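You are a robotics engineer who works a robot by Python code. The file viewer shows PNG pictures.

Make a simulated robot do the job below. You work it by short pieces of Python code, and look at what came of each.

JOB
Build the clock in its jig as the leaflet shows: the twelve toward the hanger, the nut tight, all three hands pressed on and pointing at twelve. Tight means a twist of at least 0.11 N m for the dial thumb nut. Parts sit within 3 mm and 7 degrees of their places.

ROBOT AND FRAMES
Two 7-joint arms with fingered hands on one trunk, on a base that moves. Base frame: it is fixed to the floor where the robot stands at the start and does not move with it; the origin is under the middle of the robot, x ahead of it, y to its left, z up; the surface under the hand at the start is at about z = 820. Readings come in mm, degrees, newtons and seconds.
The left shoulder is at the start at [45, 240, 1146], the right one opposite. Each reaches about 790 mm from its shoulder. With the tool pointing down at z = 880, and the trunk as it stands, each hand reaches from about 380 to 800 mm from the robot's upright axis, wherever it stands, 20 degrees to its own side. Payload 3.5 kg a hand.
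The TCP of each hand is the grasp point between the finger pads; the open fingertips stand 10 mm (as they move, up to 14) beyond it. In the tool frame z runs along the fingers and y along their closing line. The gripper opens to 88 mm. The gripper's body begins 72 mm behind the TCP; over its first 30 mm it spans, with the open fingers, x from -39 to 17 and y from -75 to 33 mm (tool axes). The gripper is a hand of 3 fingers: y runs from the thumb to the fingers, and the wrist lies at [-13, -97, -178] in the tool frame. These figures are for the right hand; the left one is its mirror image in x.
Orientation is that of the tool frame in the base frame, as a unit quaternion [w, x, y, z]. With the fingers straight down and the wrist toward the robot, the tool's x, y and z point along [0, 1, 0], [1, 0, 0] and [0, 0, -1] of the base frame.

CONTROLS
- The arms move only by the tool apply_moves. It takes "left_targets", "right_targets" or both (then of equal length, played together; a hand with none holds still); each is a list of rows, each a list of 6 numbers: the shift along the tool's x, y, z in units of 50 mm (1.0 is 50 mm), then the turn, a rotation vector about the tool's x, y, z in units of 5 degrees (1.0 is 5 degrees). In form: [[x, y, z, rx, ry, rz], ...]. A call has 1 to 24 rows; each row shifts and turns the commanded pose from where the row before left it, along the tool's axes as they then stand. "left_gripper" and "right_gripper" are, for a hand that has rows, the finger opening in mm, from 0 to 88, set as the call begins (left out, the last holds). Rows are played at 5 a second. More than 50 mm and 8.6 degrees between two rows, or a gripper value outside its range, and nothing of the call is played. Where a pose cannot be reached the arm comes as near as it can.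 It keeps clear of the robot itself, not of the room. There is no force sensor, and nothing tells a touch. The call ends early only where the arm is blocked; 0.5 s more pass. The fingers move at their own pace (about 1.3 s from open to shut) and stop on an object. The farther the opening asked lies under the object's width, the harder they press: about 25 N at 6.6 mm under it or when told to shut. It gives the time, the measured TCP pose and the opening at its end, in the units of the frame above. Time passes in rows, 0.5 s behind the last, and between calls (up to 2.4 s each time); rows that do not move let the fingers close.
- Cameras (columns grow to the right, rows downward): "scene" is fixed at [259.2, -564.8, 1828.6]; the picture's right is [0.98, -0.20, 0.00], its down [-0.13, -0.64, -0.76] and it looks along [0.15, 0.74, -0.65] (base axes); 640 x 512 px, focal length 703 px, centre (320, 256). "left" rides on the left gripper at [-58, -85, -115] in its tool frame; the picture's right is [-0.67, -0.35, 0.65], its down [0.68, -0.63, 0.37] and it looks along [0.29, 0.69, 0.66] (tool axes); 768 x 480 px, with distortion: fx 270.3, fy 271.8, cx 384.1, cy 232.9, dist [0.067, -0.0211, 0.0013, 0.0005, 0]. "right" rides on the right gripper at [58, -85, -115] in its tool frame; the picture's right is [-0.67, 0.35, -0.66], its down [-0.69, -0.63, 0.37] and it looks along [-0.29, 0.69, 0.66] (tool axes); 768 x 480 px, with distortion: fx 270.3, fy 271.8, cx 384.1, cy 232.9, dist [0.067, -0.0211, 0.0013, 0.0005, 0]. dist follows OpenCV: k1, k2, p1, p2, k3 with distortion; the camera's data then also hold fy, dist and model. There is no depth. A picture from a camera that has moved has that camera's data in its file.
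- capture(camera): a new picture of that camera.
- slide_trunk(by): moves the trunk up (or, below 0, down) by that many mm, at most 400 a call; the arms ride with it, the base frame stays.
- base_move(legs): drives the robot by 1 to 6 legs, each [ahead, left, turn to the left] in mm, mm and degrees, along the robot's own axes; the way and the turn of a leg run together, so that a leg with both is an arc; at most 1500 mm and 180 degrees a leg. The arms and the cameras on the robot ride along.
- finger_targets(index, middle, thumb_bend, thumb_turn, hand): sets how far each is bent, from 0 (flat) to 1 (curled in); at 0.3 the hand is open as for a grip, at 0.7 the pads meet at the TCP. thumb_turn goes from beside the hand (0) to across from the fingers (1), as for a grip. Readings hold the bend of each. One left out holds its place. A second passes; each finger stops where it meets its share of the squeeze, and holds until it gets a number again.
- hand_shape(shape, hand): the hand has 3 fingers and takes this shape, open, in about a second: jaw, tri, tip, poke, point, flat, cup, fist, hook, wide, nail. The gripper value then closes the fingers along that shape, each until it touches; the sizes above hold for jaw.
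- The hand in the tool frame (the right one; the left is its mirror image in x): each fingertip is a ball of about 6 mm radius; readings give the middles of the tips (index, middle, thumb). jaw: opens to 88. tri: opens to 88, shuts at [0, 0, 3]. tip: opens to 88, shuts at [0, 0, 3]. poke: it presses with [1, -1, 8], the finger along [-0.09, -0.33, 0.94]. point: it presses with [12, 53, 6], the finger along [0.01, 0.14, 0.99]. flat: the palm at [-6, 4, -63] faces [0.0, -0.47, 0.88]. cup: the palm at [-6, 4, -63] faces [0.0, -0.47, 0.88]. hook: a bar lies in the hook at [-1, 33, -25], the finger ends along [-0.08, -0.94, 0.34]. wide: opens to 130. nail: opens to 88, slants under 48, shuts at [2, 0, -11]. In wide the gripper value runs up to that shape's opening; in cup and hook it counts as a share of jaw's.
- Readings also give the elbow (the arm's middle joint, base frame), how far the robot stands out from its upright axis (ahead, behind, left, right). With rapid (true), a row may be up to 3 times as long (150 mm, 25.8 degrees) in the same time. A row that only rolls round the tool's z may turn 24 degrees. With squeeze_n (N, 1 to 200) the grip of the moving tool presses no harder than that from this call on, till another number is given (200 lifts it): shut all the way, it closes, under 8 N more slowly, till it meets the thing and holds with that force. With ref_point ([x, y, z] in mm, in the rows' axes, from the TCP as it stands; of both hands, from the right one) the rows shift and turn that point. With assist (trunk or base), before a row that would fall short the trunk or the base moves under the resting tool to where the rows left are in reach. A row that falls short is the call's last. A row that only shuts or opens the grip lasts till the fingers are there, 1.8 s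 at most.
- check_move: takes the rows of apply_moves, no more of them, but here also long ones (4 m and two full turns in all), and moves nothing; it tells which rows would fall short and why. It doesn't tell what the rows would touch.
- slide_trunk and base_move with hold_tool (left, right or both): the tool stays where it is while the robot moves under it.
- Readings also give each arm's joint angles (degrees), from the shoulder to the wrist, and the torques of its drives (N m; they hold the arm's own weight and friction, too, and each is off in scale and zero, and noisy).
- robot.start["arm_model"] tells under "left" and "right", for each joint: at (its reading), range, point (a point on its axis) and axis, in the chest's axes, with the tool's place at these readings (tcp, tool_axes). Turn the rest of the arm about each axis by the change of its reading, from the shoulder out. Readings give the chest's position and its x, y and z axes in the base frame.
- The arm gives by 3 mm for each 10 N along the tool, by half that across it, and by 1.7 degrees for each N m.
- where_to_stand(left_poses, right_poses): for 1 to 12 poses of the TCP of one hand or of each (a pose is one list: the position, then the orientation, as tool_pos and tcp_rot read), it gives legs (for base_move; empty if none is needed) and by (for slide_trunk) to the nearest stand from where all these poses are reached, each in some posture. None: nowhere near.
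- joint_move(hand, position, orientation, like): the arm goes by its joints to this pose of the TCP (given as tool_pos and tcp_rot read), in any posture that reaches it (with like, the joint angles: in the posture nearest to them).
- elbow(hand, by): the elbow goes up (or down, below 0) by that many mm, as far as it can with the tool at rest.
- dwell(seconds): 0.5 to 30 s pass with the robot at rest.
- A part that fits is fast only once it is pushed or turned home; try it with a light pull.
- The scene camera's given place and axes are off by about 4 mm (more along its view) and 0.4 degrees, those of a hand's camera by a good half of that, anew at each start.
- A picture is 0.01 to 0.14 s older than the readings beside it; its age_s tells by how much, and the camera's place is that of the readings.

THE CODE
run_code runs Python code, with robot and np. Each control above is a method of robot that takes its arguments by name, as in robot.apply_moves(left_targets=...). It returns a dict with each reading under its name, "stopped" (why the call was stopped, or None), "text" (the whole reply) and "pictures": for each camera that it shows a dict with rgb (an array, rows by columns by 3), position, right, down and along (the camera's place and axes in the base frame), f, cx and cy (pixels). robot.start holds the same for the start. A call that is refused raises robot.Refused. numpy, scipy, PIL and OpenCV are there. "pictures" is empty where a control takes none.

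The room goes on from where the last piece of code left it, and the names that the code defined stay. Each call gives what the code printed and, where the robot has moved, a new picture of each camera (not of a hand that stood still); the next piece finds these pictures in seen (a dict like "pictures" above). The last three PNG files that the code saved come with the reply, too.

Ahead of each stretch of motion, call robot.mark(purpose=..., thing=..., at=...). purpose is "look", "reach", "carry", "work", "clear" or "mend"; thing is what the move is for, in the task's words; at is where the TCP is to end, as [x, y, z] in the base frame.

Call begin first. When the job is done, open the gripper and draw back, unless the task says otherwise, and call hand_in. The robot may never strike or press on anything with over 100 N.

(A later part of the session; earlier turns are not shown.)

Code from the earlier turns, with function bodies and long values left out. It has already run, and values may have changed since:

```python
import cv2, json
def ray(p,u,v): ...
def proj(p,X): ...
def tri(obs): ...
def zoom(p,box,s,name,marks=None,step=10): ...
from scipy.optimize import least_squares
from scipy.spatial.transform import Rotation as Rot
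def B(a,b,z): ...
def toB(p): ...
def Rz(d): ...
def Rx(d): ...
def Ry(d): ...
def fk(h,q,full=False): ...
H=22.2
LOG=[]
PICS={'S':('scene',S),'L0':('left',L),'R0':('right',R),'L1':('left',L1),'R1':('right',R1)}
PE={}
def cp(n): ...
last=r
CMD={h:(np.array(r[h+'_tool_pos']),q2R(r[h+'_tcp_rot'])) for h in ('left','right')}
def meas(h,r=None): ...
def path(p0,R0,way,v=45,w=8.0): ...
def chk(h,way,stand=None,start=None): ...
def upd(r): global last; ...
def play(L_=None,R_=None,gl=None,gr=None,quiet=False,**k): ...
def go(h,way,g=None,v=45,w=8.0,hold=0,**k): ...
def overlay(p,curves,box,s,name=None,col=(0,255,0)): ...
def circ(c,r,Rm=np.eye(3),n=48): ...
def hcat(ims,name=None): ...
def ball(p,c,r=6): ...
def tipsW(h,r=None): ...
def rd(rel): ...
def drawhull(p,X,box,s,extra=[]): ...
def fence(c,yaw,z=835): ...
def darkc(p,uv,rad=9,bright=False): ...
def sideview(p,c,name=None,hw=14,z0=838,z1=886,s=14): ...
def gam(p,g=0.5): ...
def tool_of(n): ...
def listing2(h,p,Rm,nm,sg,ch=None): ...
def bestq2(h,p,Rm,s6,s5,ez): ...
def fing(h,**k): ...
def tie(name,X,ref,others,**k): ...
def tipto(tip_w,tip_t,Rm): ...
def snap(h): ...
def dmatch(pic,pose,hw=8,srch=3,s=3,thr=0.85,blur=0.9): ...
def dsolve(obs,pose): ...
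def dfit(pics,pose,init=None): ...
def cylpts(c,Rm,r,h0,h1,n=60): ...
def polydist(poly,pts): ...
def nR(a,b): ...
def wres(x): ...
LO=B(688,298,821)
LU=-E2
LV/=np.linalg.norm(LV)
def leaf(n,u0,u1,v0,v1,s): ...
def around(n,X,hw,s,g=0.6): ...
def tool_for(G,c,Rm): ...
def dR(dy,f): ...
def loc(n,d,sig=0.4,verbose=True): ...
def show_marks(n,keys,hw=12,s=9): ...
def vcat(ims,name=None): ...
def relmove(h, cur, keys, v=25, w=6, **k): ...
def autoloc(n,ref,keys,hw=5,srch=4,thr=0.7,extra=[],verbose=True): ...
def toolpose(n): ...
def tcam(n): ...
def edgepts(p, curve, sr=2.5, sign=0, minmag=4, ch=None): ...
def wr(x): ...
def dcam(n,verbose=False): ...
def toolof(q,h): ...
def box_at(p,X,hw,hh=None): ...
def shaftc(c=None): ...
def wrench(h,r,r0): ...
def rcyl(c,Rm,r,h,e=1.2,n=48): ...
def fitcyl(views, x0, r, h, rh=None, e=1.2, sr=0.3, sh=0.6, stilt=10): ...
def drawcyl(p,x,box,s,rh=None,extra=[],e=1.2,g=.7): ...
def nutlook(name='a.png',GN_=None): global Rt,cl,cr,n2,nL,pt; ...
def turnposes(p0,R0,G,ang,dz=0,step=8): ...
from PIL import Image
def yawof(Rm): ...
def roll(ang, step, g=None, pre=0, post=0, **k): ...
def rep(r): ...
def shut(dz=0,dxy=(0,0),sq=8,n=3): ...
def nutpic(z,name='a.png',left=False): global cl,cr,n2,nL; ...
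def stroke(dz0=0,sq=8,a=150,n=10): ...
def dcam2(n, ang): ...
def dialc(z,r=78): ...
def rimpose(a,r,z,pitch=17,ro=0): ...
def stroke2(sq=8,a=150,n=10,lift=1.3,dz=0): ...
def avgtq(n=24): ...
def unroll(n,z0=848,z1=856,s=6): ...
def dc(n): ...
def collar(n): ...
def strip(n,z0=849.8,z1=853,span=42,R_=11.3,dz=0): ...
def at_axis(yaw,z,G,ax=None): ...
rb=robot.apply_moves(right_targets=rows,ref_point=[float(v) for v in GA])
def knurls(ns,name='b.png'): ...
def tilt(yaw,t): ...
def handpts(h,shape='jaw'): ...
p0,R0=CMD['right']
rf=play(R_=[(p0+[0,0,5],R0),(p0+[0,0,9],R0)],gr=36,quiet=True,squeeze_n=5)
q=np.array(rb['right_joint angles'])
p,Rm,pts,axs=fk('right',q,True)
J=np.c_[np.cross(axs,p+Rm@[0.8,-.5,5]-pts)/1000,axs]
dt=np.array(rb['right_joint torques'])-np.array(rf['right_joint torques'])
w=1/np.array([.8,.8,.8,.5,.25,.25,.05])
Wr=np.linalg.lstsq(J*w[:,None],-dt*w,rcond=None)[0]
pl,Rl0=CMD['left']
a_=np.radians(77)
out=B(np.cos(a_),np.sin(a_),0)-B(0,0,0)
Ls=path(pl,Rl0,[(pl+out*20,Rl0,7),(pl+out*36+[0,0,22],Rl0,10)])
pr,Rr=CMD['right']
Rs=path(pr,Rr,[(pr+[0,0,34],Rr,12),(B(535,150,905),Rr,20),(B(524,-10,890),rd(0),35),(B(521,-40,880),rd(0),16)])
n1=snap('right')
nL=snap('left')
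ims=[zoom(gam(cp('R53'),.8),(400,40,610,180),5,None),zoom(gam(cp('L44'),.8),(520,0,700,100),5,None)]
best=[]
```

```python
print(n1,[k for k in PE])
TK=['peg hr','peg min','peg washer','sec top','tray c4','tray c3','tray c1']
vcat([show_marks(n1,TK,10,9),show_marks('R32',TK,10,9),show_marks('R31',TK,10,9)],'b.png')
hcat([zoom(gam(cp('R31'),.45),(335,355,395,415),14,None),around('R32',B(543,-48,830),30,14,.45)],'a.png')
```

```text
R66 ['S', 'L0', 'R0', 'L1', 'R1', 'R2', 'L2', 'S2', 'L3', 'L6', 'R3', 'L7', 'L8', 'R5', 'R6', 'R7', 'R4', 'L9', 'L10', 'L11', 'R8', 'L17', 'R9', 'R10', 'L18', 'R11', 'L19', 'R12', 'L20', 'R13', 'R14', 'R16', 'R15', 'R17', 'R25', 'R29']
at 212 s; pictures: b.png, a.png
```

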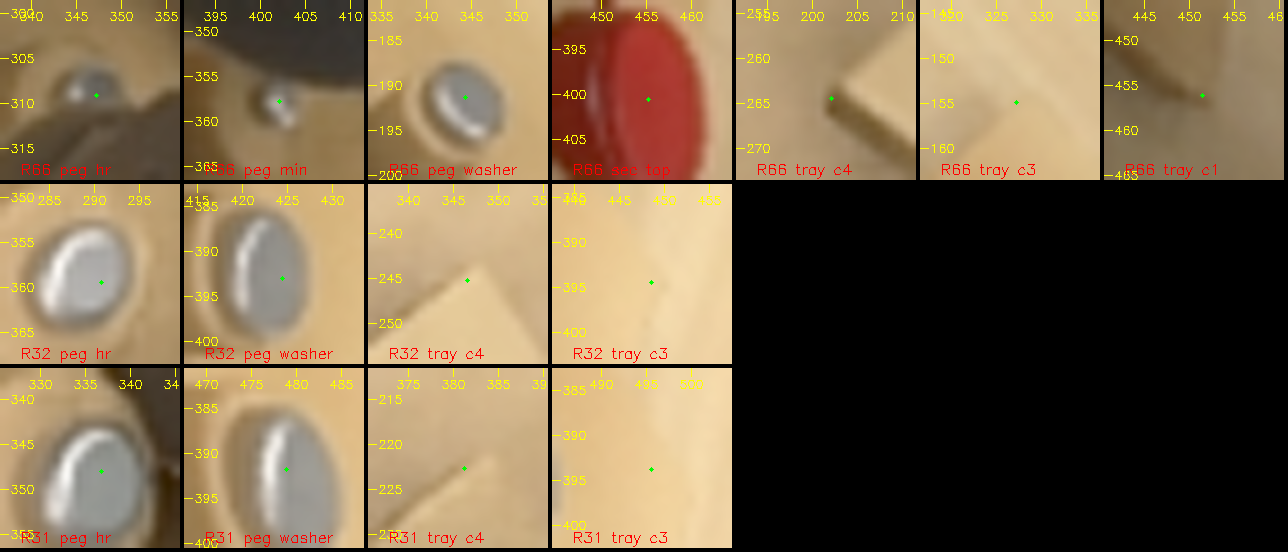

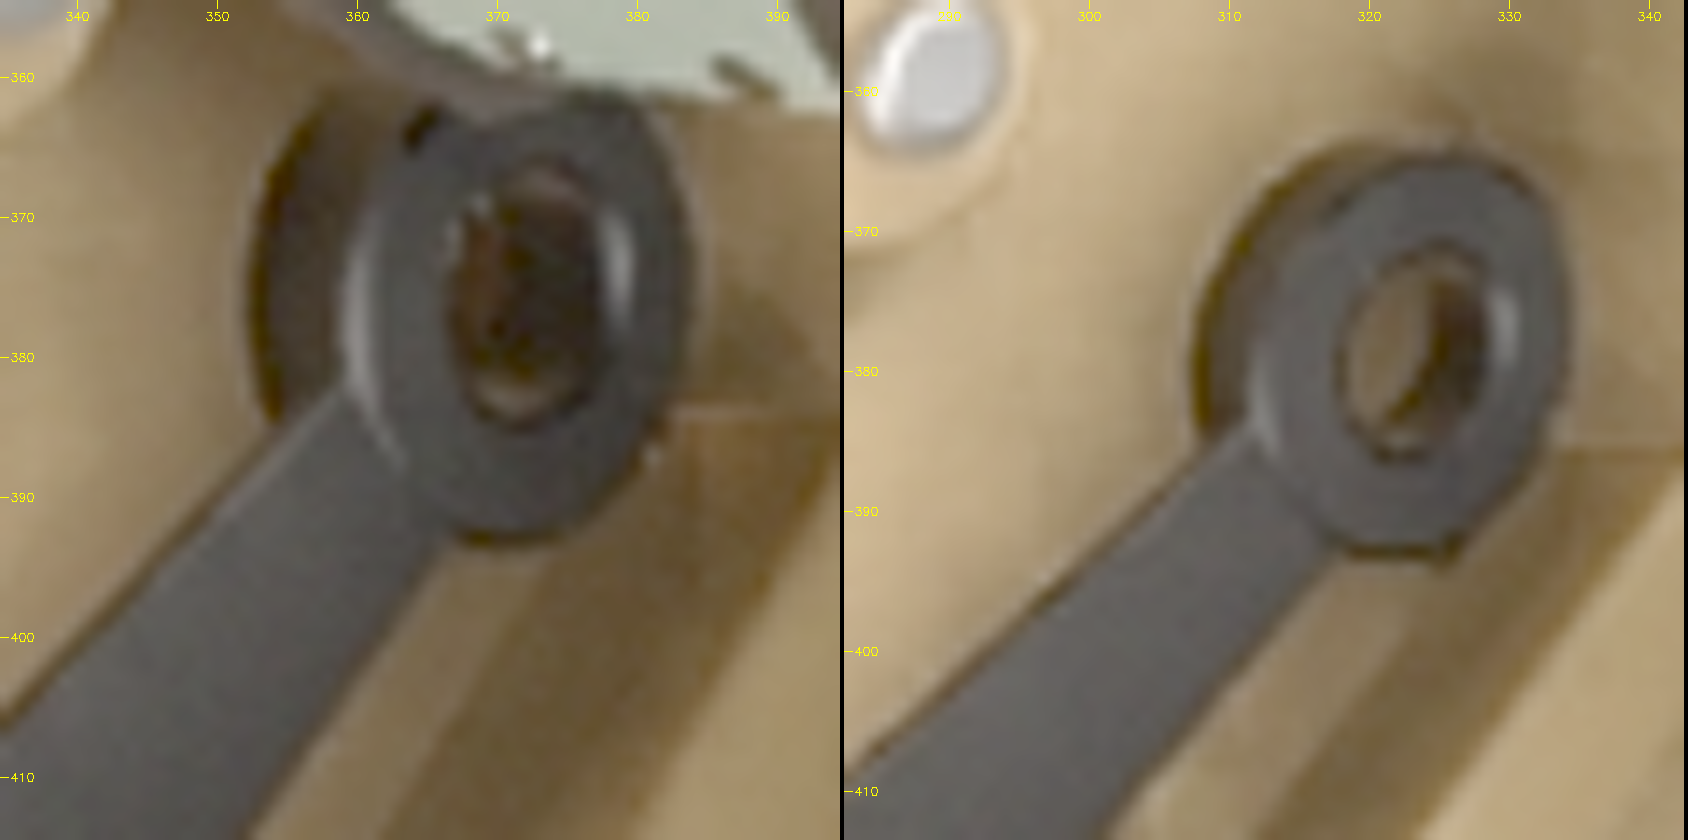

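```python
loc('R66',[('peg hr',(347,307.9)),('peg min',(402.4,358.1)),('peg washer',(344.9,191.5)),('sec top',(456.0,400.6))])
loc('R32',[('peg hr',(289.5,358.6)),('peg washer',(423.5,392.3))])
X_,e_=tri([(cp('R66'),344.8,276.5),(cp('R32'),323.2,379.0)]);print(toB(X_),e_)
# model of a clock hand: frame at the middle of the hub's foot face, x along the blade, z up the shaft
def hand_model(kind):
    if kind=='hr': r,h,rh,bl=7,6.5,3.2,[(6.3,2.6),(31,5),(46,0)]
    if kind=='min': r,h,rh,bl=7,6.5,2.2,[(6.5,2),(46,3.5),(66,0)]
    return dict(r=r,h=h,rh=rh,bl=bl,zb=1.0)
def hand_curves(m,c,Rm):
    bl=m['bl'];poly=np.array([(a,b,m['zb']) for a,b in bl]+[(a,-b,m['zb']) for a,b in bl[-2::-1]])
    poly=np.vstack([np.linspace(poly[i],poly[i+1],6) for i in range(len(poly)-1)])
    return [poly@Rm.T+c,circ(c,m['r'],Rm),circ(c+Rm[:,2]*m['h'],m['r'],Rm),circ(c,m['rh'],Rm),circ(c+Rm[:,2]*m['h'],m['rh'],Rm)]
def hpose(x_): return B(*x_[:3]),Rz(H+x_[3])@Ry(x_[4])@Rx(x_[5])
HM=hand_model('hr');xh=[*toB(X_),-94,8,180]
hcat([overlay(gam(cp('R66'),.5),hand_curves(HM,*hpose(xh)),(322,255,392,325),10),overlay(gam(cp('R32'),.5),hand_curves(HM,*hpose(xh)),(230,350,350,480),7)],'a.png')
```

```text
R66 PE [-0.01  0.27  0.13  0.05 -0.06 -0.01] res [1.24 0.33 0.38 0.37]
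R32 PE [ 0.48  0.3   0.01 -0.03  0.03 -0.01] res [0.07 0.05]
[545.03 -43.51 832.16] [0.02, 0.02]
at 212 s; pictures: a.png
```

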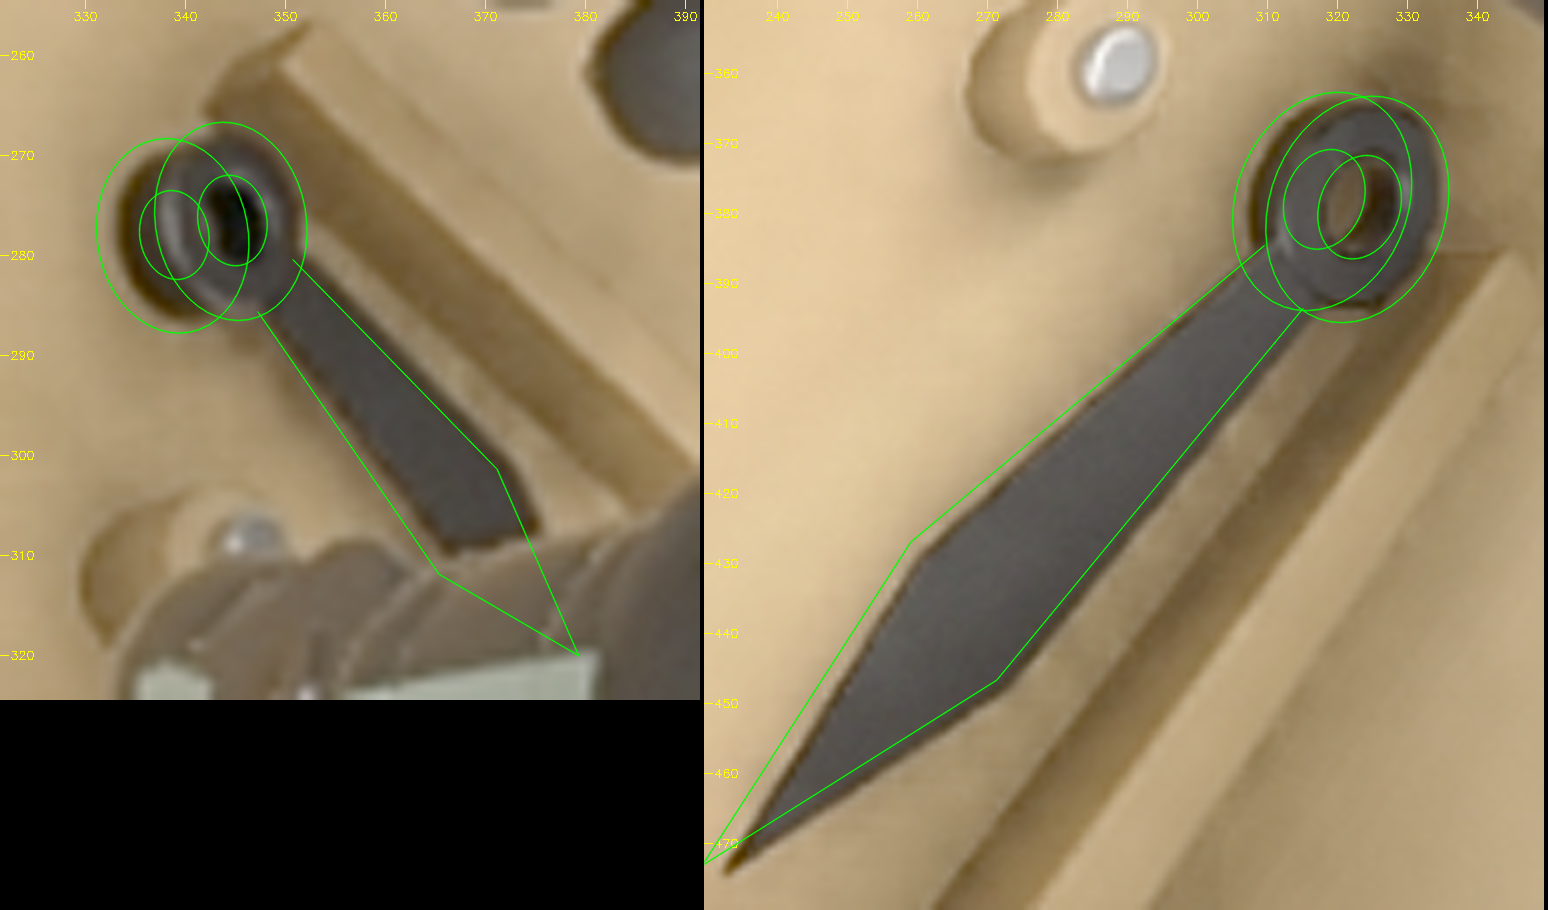

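```python
from scipy.ndimage import map_coordinates
from scipy.spatial import ConvexHull
from matplotlib.path import Path as _P
```

```text
Traceback (most recent call last):
  File "code138", line 3, in <module>
    from matplotlib.path import Path as _P
ModuleNotFoundError: No module named 'matplotlib'
at 212 s; pictures: none, as the robot has not moved
```

```python
from scipy.ndimage import map_coordinates
from scipy.spatial import ConvexHull
def hub_pts(m,e=0.5,n=40):
    t=np.linspace(0,2*np.pi,n,endpoint=False);o=[]
    for r_,z_ in [(m['r']-e,0),(m['r'],e),(m['r'],m['h']-e),(m['r']-e,m['h'])]: o.append(np.c_[r_*np.cos(t),r_*np.sin(t),0*t+z_])
    return np.vstack(o)
def blade_pts(m,dz=0):
    bl=m['bl'];return np.array([(a,b,m['zb']+dz) for a,b in bl]+[(a,-b,m['zb']+dz) for a,b in bl[-2::-1]])
def inpoly(poly,uv): return np.array([cv2.pointPolygonTest(poly.astype(np.float32).reshape(-1,1,2),(float(u),float(v)),True) for u,v in uv])
def sil(cam,m,c,Rm):
    # outline samples: (kind,index,index2,t) so that they can be recomputed for a changed model
    hp=proj(cam,hub_pts(m)@Rm.T+c);hi=ConvexHull(hp).vertices
    bp=proj(cam,np.vstack([blade_pts(m,-m.get('th',.8)/2),blade_pts(m,m.get('th',.8)/2)])@Rm.T+c);bi=ConvexHull(bp).vertices
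    S_=[]
    for kind,P_,idx,oth in(('h',hp,hi,bp[bi]),('b',bp,bi,hp[hi])):
        for i,j in zip(idx,np.roll(idx,-1)):
            L_=np.linalg.norm(P_[j]-P_[i]);n=max(1,int(L_/2.5)) 
            if kind=='b' and L_<3:continue
            for t in (np.arange(n)+.5)/n:
                uv=P_[i]*(1-t)+P_[j]*t;d=(P_[j]-P_[i])/L_;nr=np.array([d[1],-d[0]])
                if inpoly(oth,[uv])[0]<-2.0: S_.append((kind,i,j,t,uv,nr))
    return S_
def sil_uv(cam,m,c,Rm,S_):
    hp=proj(cam,hub_pts(m)@Rm.T+c);bp=proj(cam,np.vstack([blade_pts(m,-m.get('th',.8)/2),blade_pts(m,m.get('th',.8)/2)])@Rm.T+c)
    return np.array([(hp if k=='h' else bp)[i]*(1-t)+(hp if k=='h' else bp)[j]*t for k,i,j,t,*_ in S_])
def edges(cam,S_,sr,con,feat,excl):
    rgb=cam['rgb'].astype(float);G_=feat(rgb) if feat else rgb.mean(2);ts=np.arange(-sr-2,sr+2.01,.25);out=[]
    for s_ in S_:
        uv,nr=s_[4],s_[5]
        if not(4<uv[0]<763 and 4<uv[1]<475):continue
        if any(inpoly(np.array(e_),[uv])[0]>0 for e_ in excl):continue
        P_=uv+ts[:,None]*nr;tg=np.array([-nr[1],nr[0]])
        v=np.mean([map_coordinates(G_,[(P_+k*tg)[:,1],(P_+k*tg)[:,0]],order=3,prefilter=False) for k in(-.7,0,.7)],0)
        g=np.gradient(v);g[:8]=0;g[-8:]=0;i=g.argmax()
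        if v[min(i+6,len(v)-1)]-v[max(i-6,0)]<con or i<=8 or i>=len(v)-9:continue
        di=.5*(g[i-1]-g[i+1])/(g[i-1]-2*g[i]+g[i+1]);out.append((s_,uv+(ts[i]+di*.25)*nr))
    return out
def fithand(cams,m,c,Rm,shape=False,prior=None,con=25,feat=None,excl=None,srs=(3,2,1.2),quiet=False):
    # prior: function(c,Rm)->residuals
    m=dict(m);excl=excl or [[]]*len(cams)
    for sr in srs:
        obs=[edges(cam,sil(cam,m,c,Rm),sr,con,feat,ex) for cam,ex in zip(cams,excl)]
        def unpack(x_):
            mm=dict(m)
            if shape:
                (a0,w0),(a1,w1),(a2,_)=m['bl'];mm.update(r=m['r']+x_[6],h=m['h']+x_[7],zb=m['zb']+x_[8],bl=[(a0,w0+x_[9]),(a1+x_[10],w1+x_[11]),(a2+x_[12],0)])
            return mm,c+x_[:3],Rot.from_rotvec(np.radians(x_[3:6])).as_matrix()@Rm
        def res(x_):
            mm,cc,RR=unpack(x_);o=[x_[:3]/30,x_[3:6]/60,x_[6:]/5]
            for cam,ob in zip(cams,obs):
                if ob:o.append(((sil_uv(cam,mm,cc,RR,[a for a,_ in ob])-np.array([b for _,b in ob]))*np.array([a[5] for a,_ in ob])).sum(1)/.4)
            if prior:o.append(np.ravel(prior(cc,RR)))
            return np.concatenate(o)
        s=least_squares(res,np.zeros(13 if shape else 6),loss='soft_l1',f_scale=1.0,diff_step=None,jac='3-point');m,c,Rm=unpack(s.x)
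    sd=np.sqrt(np.diag(np.linalg.inv(s.jac.T@s.jac)))
    if not quiet:print('n',[len(o) for o in obs],'rms %.2f'%(np.std(s.fun)*.4),'sd',np.round(sd,2), m if shape else '')
    global OBSV;OBSV=obs
    return m,c,Rm
def hshow(cam,m,c,Rm,s=7,pad=12,ob=None,extra=[],g=.55):
    cv_=hand_curves(m,c,Rm);uv=proj(cam,np.vstack(cv_));b=(max(0,int(uv[:,0].min()-pad)),max(0,int(uv[:,1].min()-pad)),min(768,int(uv[:,0].max()+pad)),min(480,int(uv[:,1].max()+pad)))
    im=overlay(gam(cam,g),cv_+extra,b,s)
    for _,p_ in ob or []: cv2.circle(im,tuple(np.round((p_-b[:2]+.5)*s).astype(int).tolist()),2,(255,0,255),-1)
    return im
def hdesc(c,Rm):
    xb,zb=toB(Rm[:,0]),toB(Rm[:,2]);return 'foot %s heading %.1f blade rise %.1f axis %s'%(toB(c),np.degrees(np.arctan2(xb[1],xb[0])),np.degrees(np.arcsin(xb[2])),zb)
HM.update(r=6.2,h=6.2,rh=3.1);cams=[cp('R66'),cp('R32')]
HM,hc,hR=fithand(cams,HM,*hpose([*toB(X_),-92.7,7,180]),shape=True);print(hdesc(hc,hR))
hcat([hshow(c_,HM,hc,hR,s_,ob=o_) for c_,o_,s_ in zip(cams,OBSV,(10,6))],'a.png')
```

```text
n [45, 107] rms 0.08 sd [0.17 0.12 0.31 1.48 2.15 0.28 0.11 0.48 0.45 0.08 0.2  0.09 0.18] {'r': np.float64(6.256158237595555), 'h': np.float64(6.625694656910785), 'rh': 3.1, 'bl': [(6.3, np.float64(3.0768441218056766)), (np.float64(31.10058704636145), np.float64(4.979731901552043)), (np.float64(45.657745900791085), 0)], 'zb': np.float64(0.7548069384593762)}
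foot [544.84 -43.54 833.19] heading -92.9 blade rise -7.6 axis [-0.05  0.14 -0.99]
at 212 s; pictures: a.png
```

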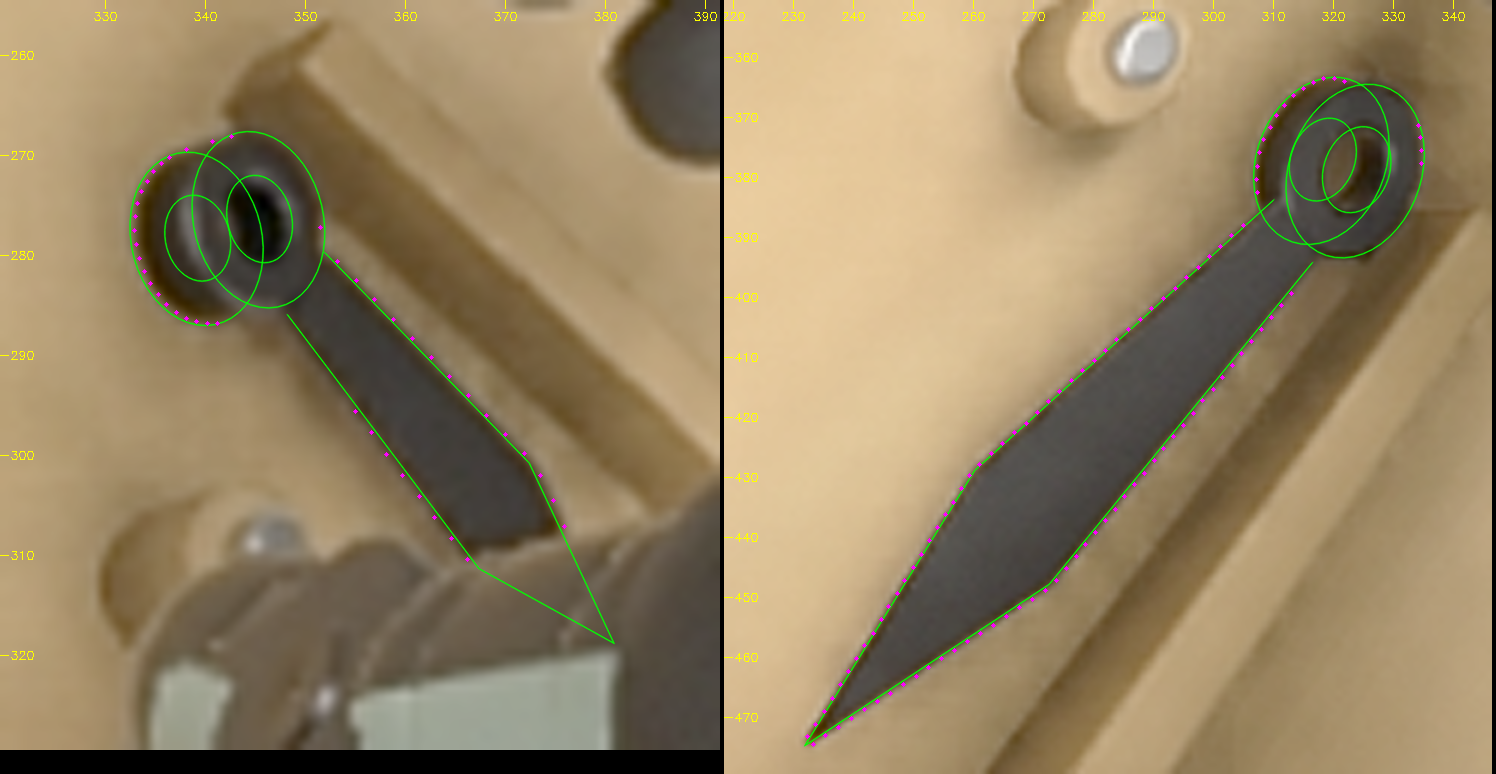

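```python
HM.update(h=6.5,r=6.25)
IDX=np.array([1.2,22.0,-10.4])
def tip_at(Pb,Rm,G): return (B(*Pb)-Rm@G,Rm)
robot.mark(purpose='reach',thing='hour hand',at=[float(v) for v in tip_at((544.8,-43.5,837),rd(0),IDX)[0]])
r=robot.hand_shape(shape='nail',hand='right');upd(r)
r=go('right',[(*tip_at((544.8,-43.5,880),rd(0),IDX),3),(*tip_at((544.8,-43.5,846),rd(0),IDX),7)],g=32)
n1=snap('right');print(n1,[toB(w) for w in tipsW('right')])
def tballs(h,r=None): return [np.array(t) for t in (r or last)[h+'_fingertips']]
Image.fromarray(overlay(gam(cp(n1),.55),hand_curves(HM,hc,hR)+[ball(cp(n1),w,6) for w in tipsW('right')],(320,200,460,380),6)).save('a.png') if 0 else None
hcat([overlay(gam(cp(n1),.55),hand_curves(HM,hc,hR),(320,200,460,380),6),show_marks(n1,['peg washer','sec top','peg hr','peg min'],10,9)],'a.png')
```

```text
t 214.7 chest [24.8, 128.0, 1143.8]
right [501.7 155.3 834.4] B [523.19 -45.78 834.4 ] err [ 0.77 -0.85 -1.2 ] rot err [-0.03  0.16 -0.03] w 32.7 
   q [70.5, 59.9, -81.6, 123.1, 56.9, -86.4, 117.1] el [447.9, -168.4, 1097.3] tips [[1.2, 21.9, -11.3], [-7.7, -2.5, -40.4], [1.0, -22.9, -10.7]]
R67 [array([545.12, -44.59, 845.64]), array([520.8, -53.5, 874.8]), array([500.32, -44.77, 845.16])]
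at 215 s; pictures: scene, right, a.png
```

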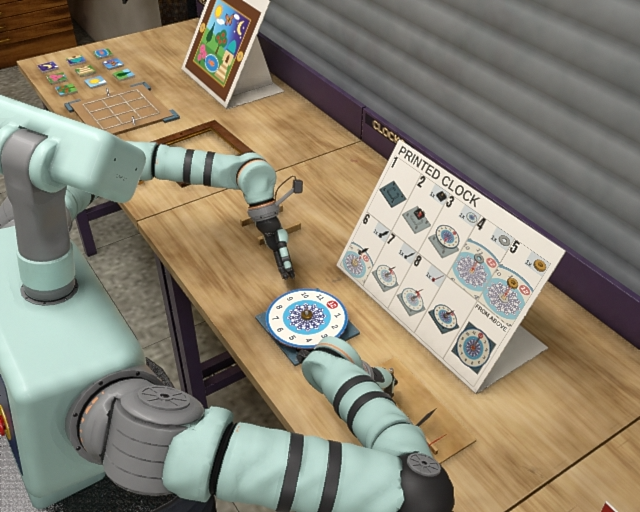

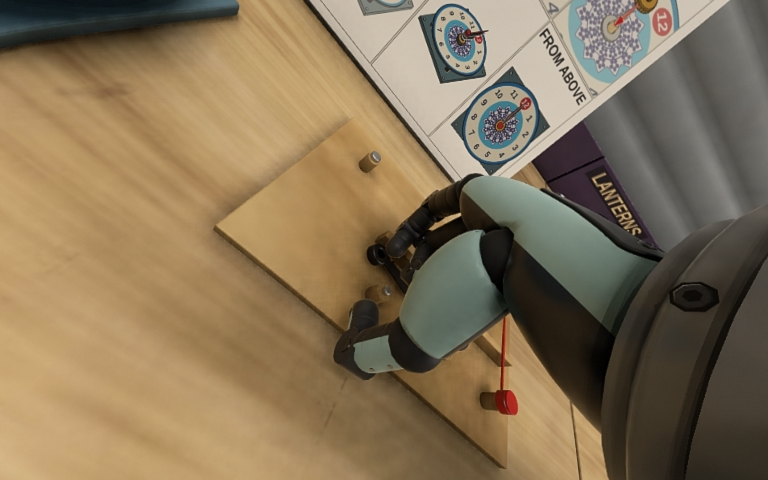

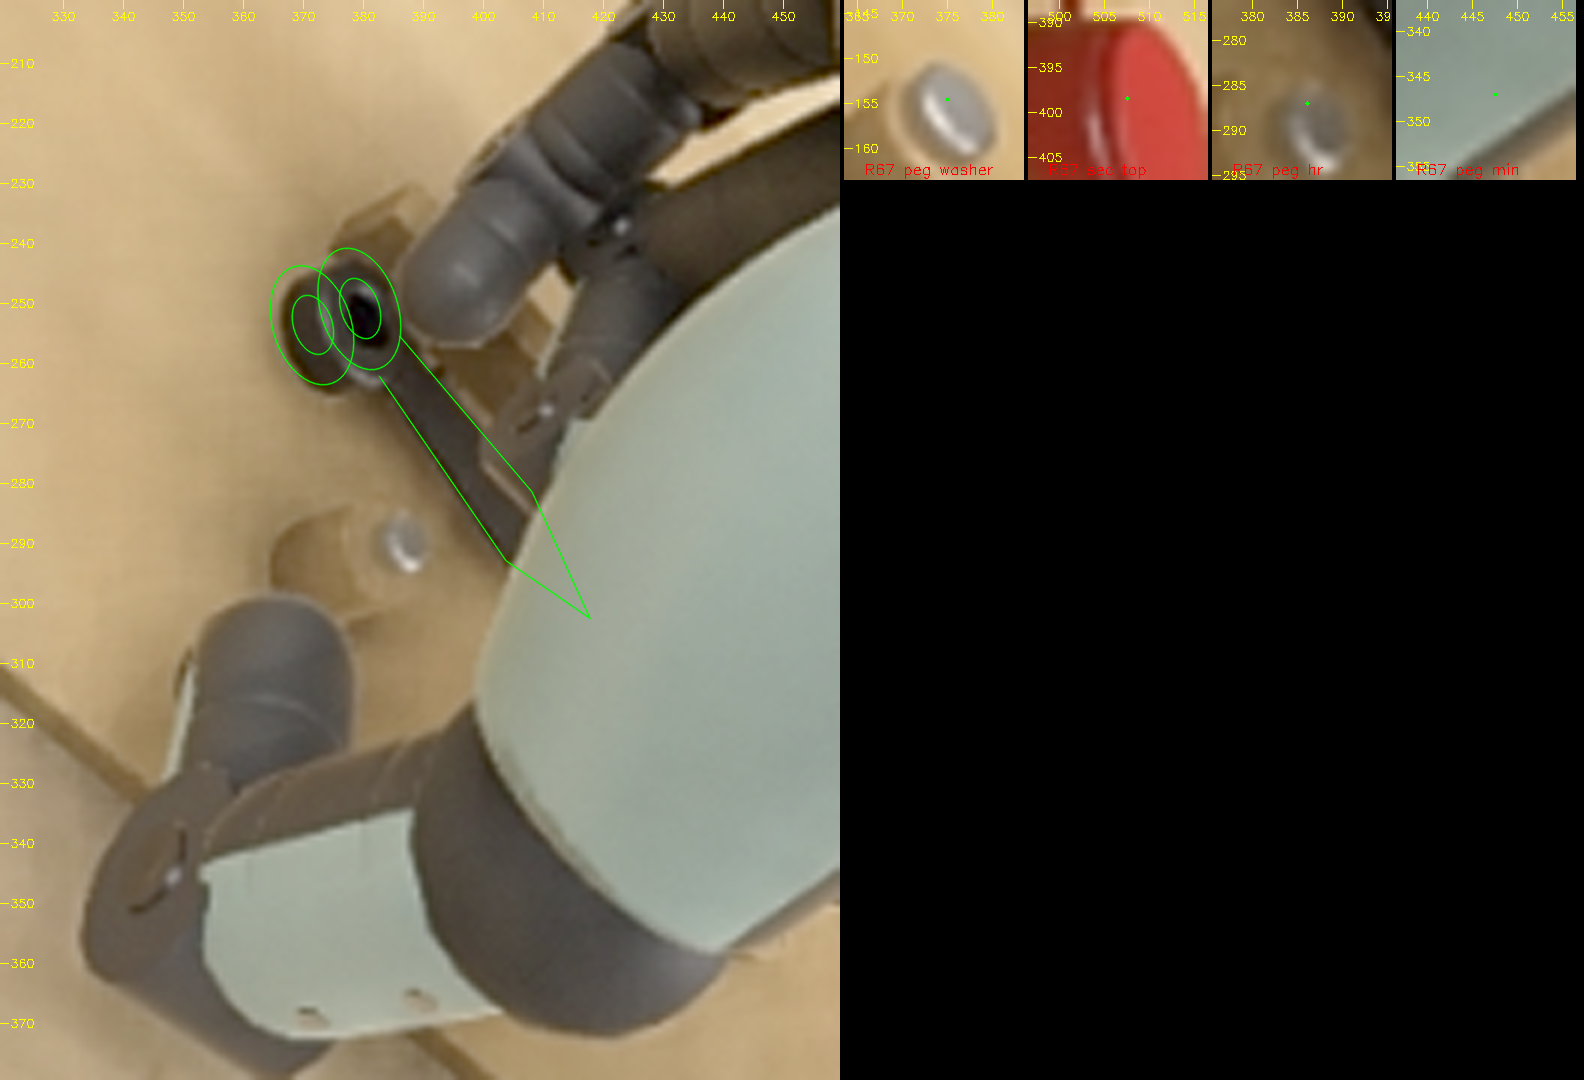

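```python
loc('R67',[('peg hr',(387.1,289.5)),('peg washer',(375.6,155.0)),('sec top',(510.8,401.0)),(hc,(380.0,252.6))])
pt,Rt=toolpose('R67');print('tool',toB(pt),'cmd',toB(CMD['right'][0]))
o_,d_=ray(tcam('R67'),396.3,247.4);ib=o_+d_*((np.array([1.2,22.3,-10.6])-o_)@d_);print('index in tool',ib,'in world',toB(pt+Rt@ib))
corr_=toB(hc)[:2]-toB(pt+Rt@ib)[:2];dz=837.0-toB(pt+Rt@ib)[2];print(corr_,dz)
```

```text
R67 PE [-0.33 -0.73  1.58  0.03 -0.06  0.16] res [0.41 0.21 0.63 0.44]
tool [523.28 -45.71 833.44] cmd [522.8 -44.7 835.6]
index in tool [  0.18  22.43 -11.29] in world [545.75 -45.56 844.64]
[-0.91  2.03] -7.642666476908403
at 215 s; pictures: none, as the robot has not moved
```

```python
p0,R0=CMD['right'];d_=lambda a,b,c:B(a,b,c)-B(0,0,0)
p1=p0+d_(-0.7,1.6,-7.6);p2=p1+d_(-1.5,29,0)
robot.mark(purpose='work',thing='hour hand',at=[float(v) for v in p2])
r0=last
r=go('right',[(p0+d_(-0.7,1.6,-3),R0,4),(p1,R0,2.5),(p1+d_(0,2,0),R0,2),(p2,R0,4.5)])
n1=snap('right');print(wrench('right',r,r0))
Image.fromarray(zoom(gam(cp(n1),.55),(320,200,460,380),6,None)).save('a.png')
```

```text
t 217.1 chest [24.7, 128.2, 1143.8]
right [488.9 184.2 826.2] B [522.26 -14.18 826.2 ] err [ 1.56  0.55 -1.8 ] rot err [-0.1   0.06 -0.03] w 31.2 
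   q [70.6, 53.7, -81.7, 121.1, 57.6, -91.2, 120.8] el [455.6, -140.2, 1084.3] tips [[0.4, 22.4, -10.8], [-7.7, -2.5, -40.4], [1.0, -22.9, -10.7]]
[ 1.57  0.52 -2.07]
at 217 s; pictures: scene, right, a.png
```

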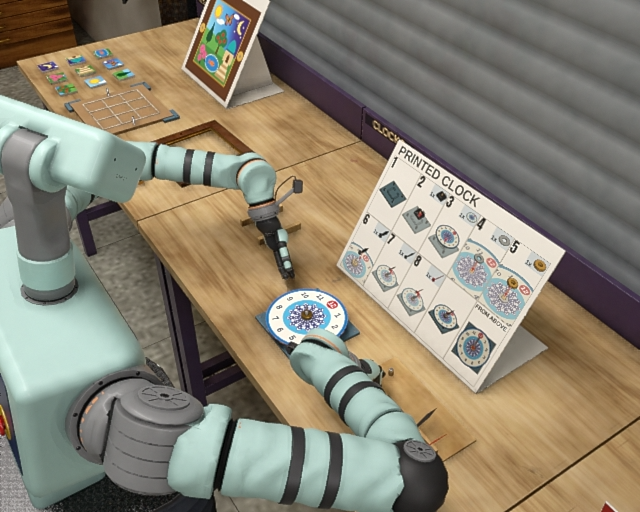

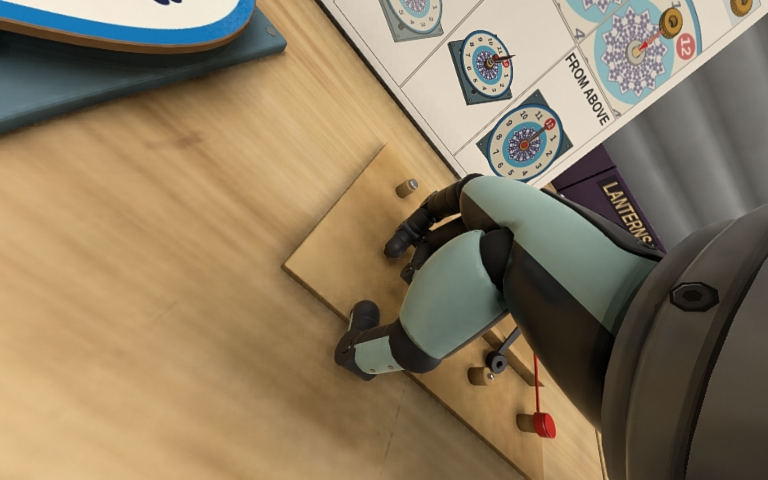

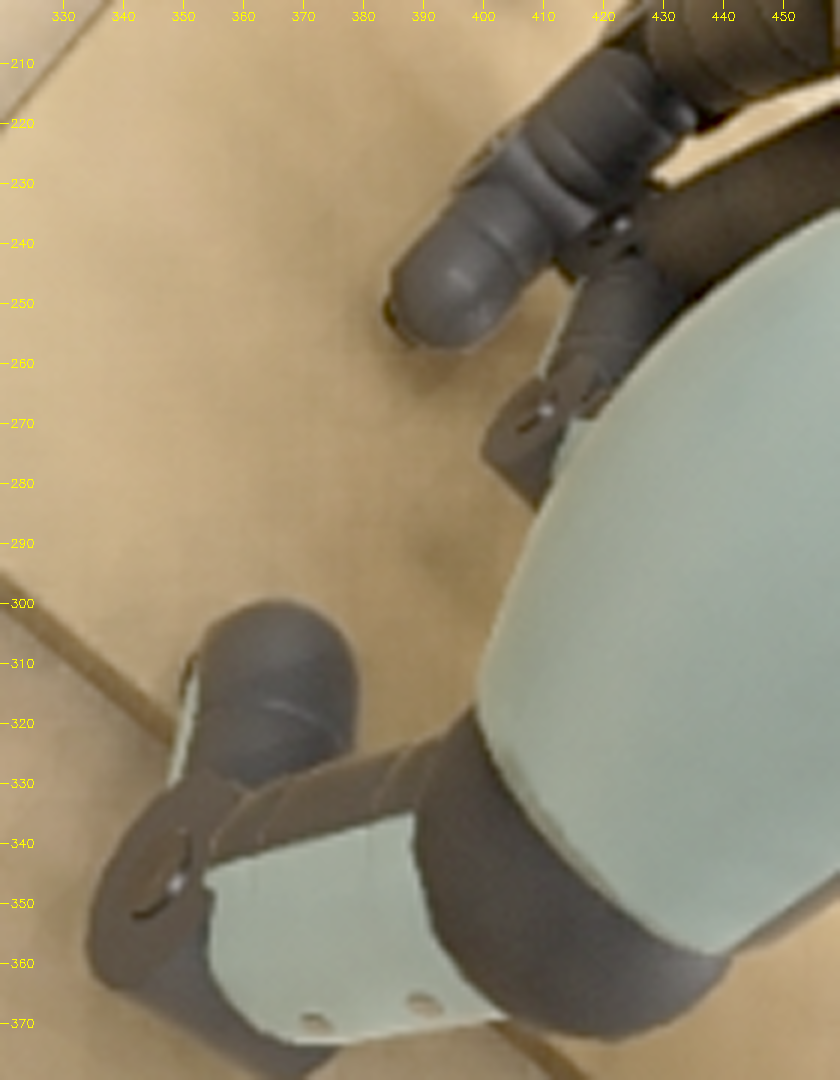

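```python
PN=np.array([2.0,-1.3,-11.0])
p0,R0=CMD['right']
way=[(p0+[0,0,9],R0,5),(*tip_at((543,-18,850),tilt(0,-38),PN),8)]
chk('right',[w[:2] for w in way])
robot.mark(purpose='reach',thing='hour hand',at=[float(v) for v in tip_at((543,-18,832),tilt(0,-38),PN)[0]])
r=go('right',way,g=26)
n1=snap('right')
hcat([zoom(gam(cp(n1),.55),(300,200,460,380),6,None),show_marks(n1,['peg washer','sec top','peg hr','peg min'],10,9)],'a.png')
```

```text
every row is in reach
right fingertips at the last pose, as now bent (base frame): [[532.0, 195.0, 848.0], [505.0, 195.0, 877.0], [490.0, 178.0, 849.0]]
t 219.0 chest [25.5, 128.3, 1144.3]
right [515.7 179.7 843. ] B [545.37 -28.47 843.  ] err [ 1.79 -1.56  0.44] rot err [-0.2  -0.   -0.04] w 26.5 
   q [85.3, 34.5, -94.4, 104.8, 85.9, -130.8, 128.5] el [464.2, -17.3, 1104.8] tips [[1.4, 19.5, -10.8], [-8.3, -2.1, -40.1], [0.4, -19.2, -12.5]]
at 219 s; pictures: scene, right, a.png
```

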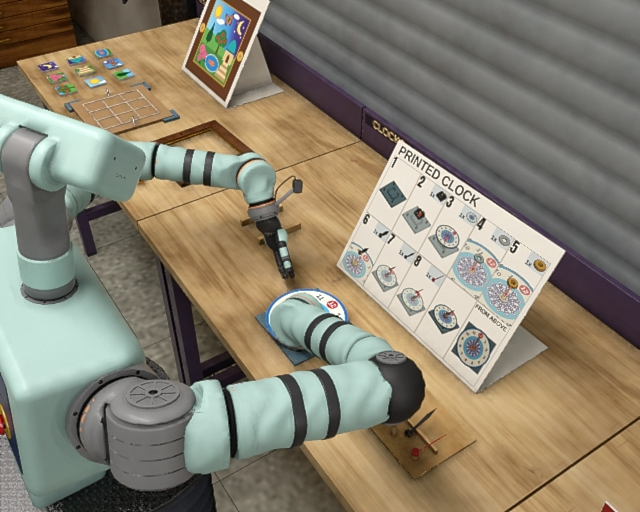

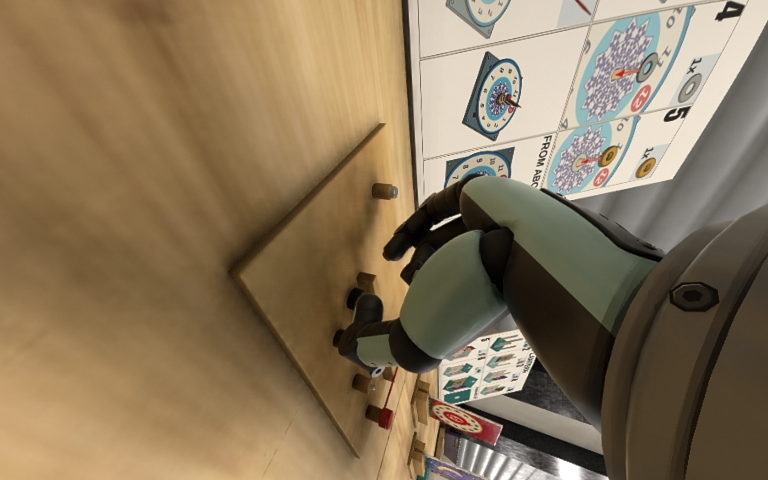

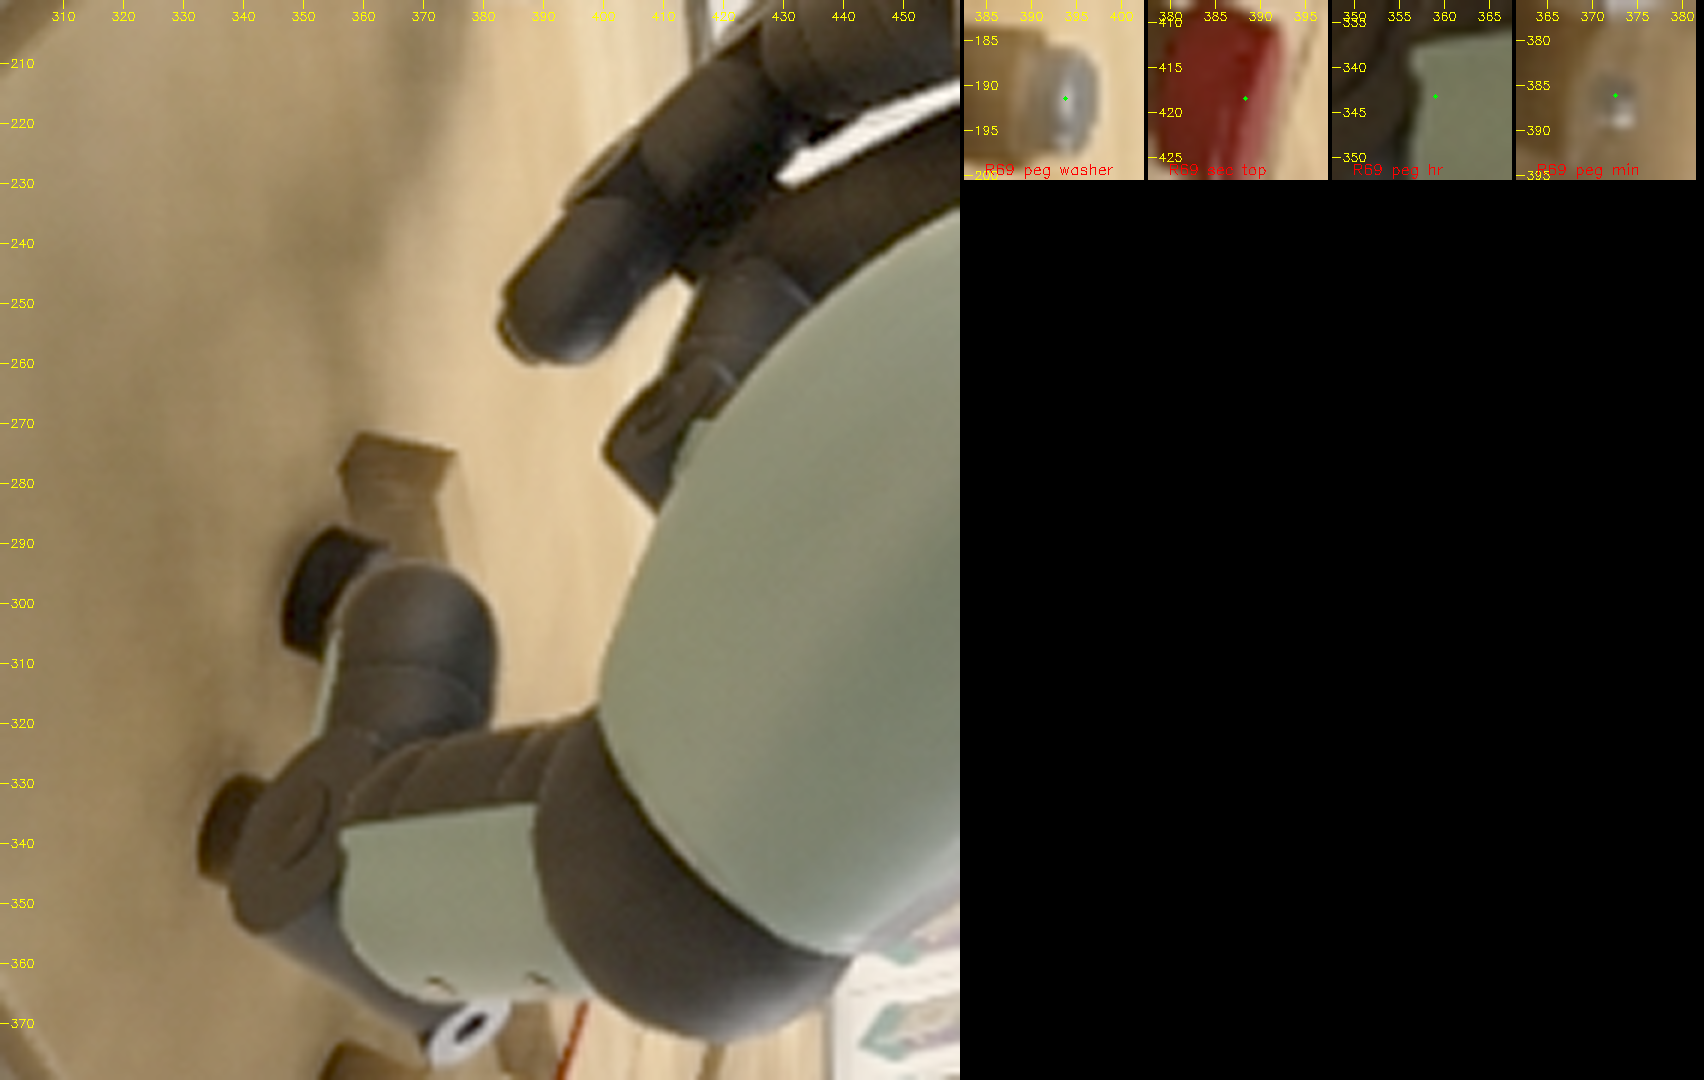

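```python
loc('R69',[('peg min',(372.9,386.4)),('peg washer',(395.3,191.6)),('sec top',(389.8,418.8))])
vcat([show_marks('R68',['peg washer','sec top','peg min','min hub'],10,9),show_marks('R69',['peg washer','sec top','peg min','min hub'],10,9)],'b.png')
hcat([overlay(gam(cp('R69'),.55),hand_curves(HM,hc,hR),(320,255,410,345),9),overlay(gam(cp('R68'),.55),hand_curves(HM,hc,hR),(370,230,520,380),6)],'a.png')
print(toB(toolpose('R68')[0]),toB(toolpose('R69')[0]))
```

```text
R69 PE [-0.56 -0.07  0.16  0.02 -0.07 -0.02] res [0.77 0.26 0.49]
[520.39 -15.3  827.27] [544.23 -27.72 841.2 ]
at 219 s; pictures: b.png, a.png
```

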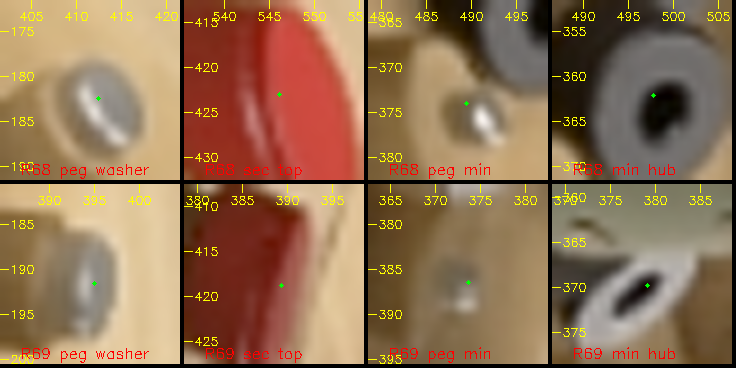

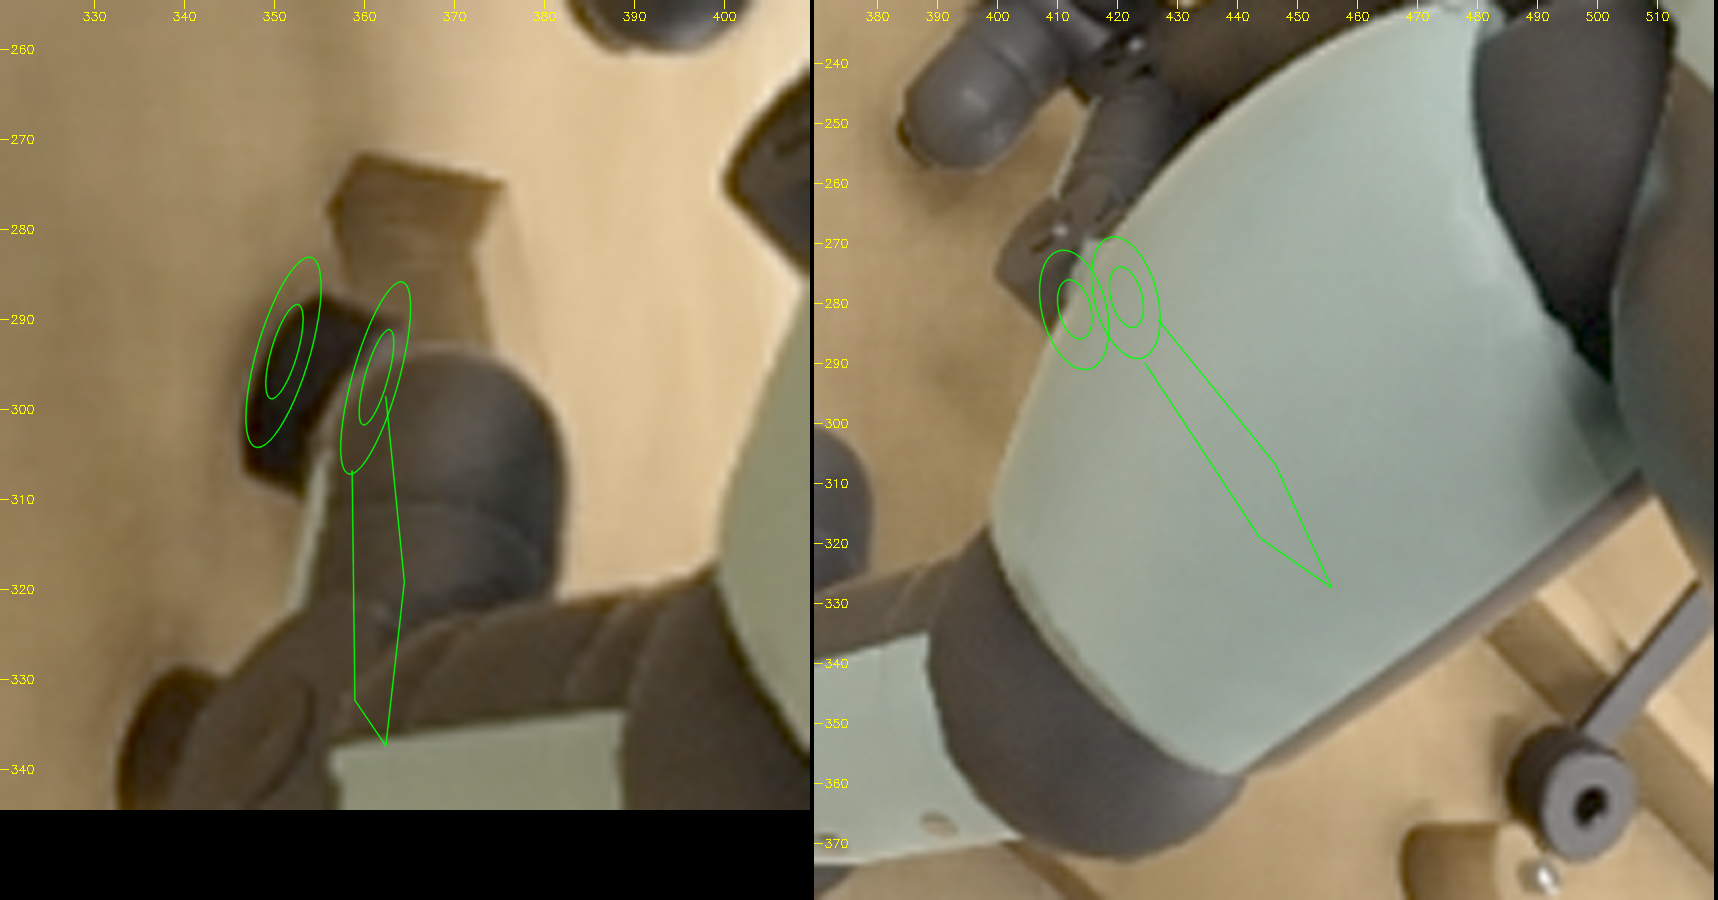

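```python
hcat([zoom(gam(cp(n),.45),(376,228,416,268),12,None) for n in ['R67','R68','R69']]+[zoom(gam(cp('R32'),.45),(372,234,412,274),12,None)],'a.png')
hcat([zoom(gam(cp('R44'),.45),(160,20,270,115),6,None),zoom(gam(cp('R39'),.45),(160,20,270,115),6,None),zoom(gam(cp('R69'),.45),(335,285,395,345),10,None)],'b.png')
hcat([zoom(gam(cp('R66'),.45),(355,225,415,285),10,None),zoom(gam(cp('L44'),.45),(350,230,440,340),6,None),zoom(gam(cp('R67'),.45),(330,290,390,350),10,None)],'c.png')
```

```text
at 219 s; pictures: a.png, b.png, c.png
```

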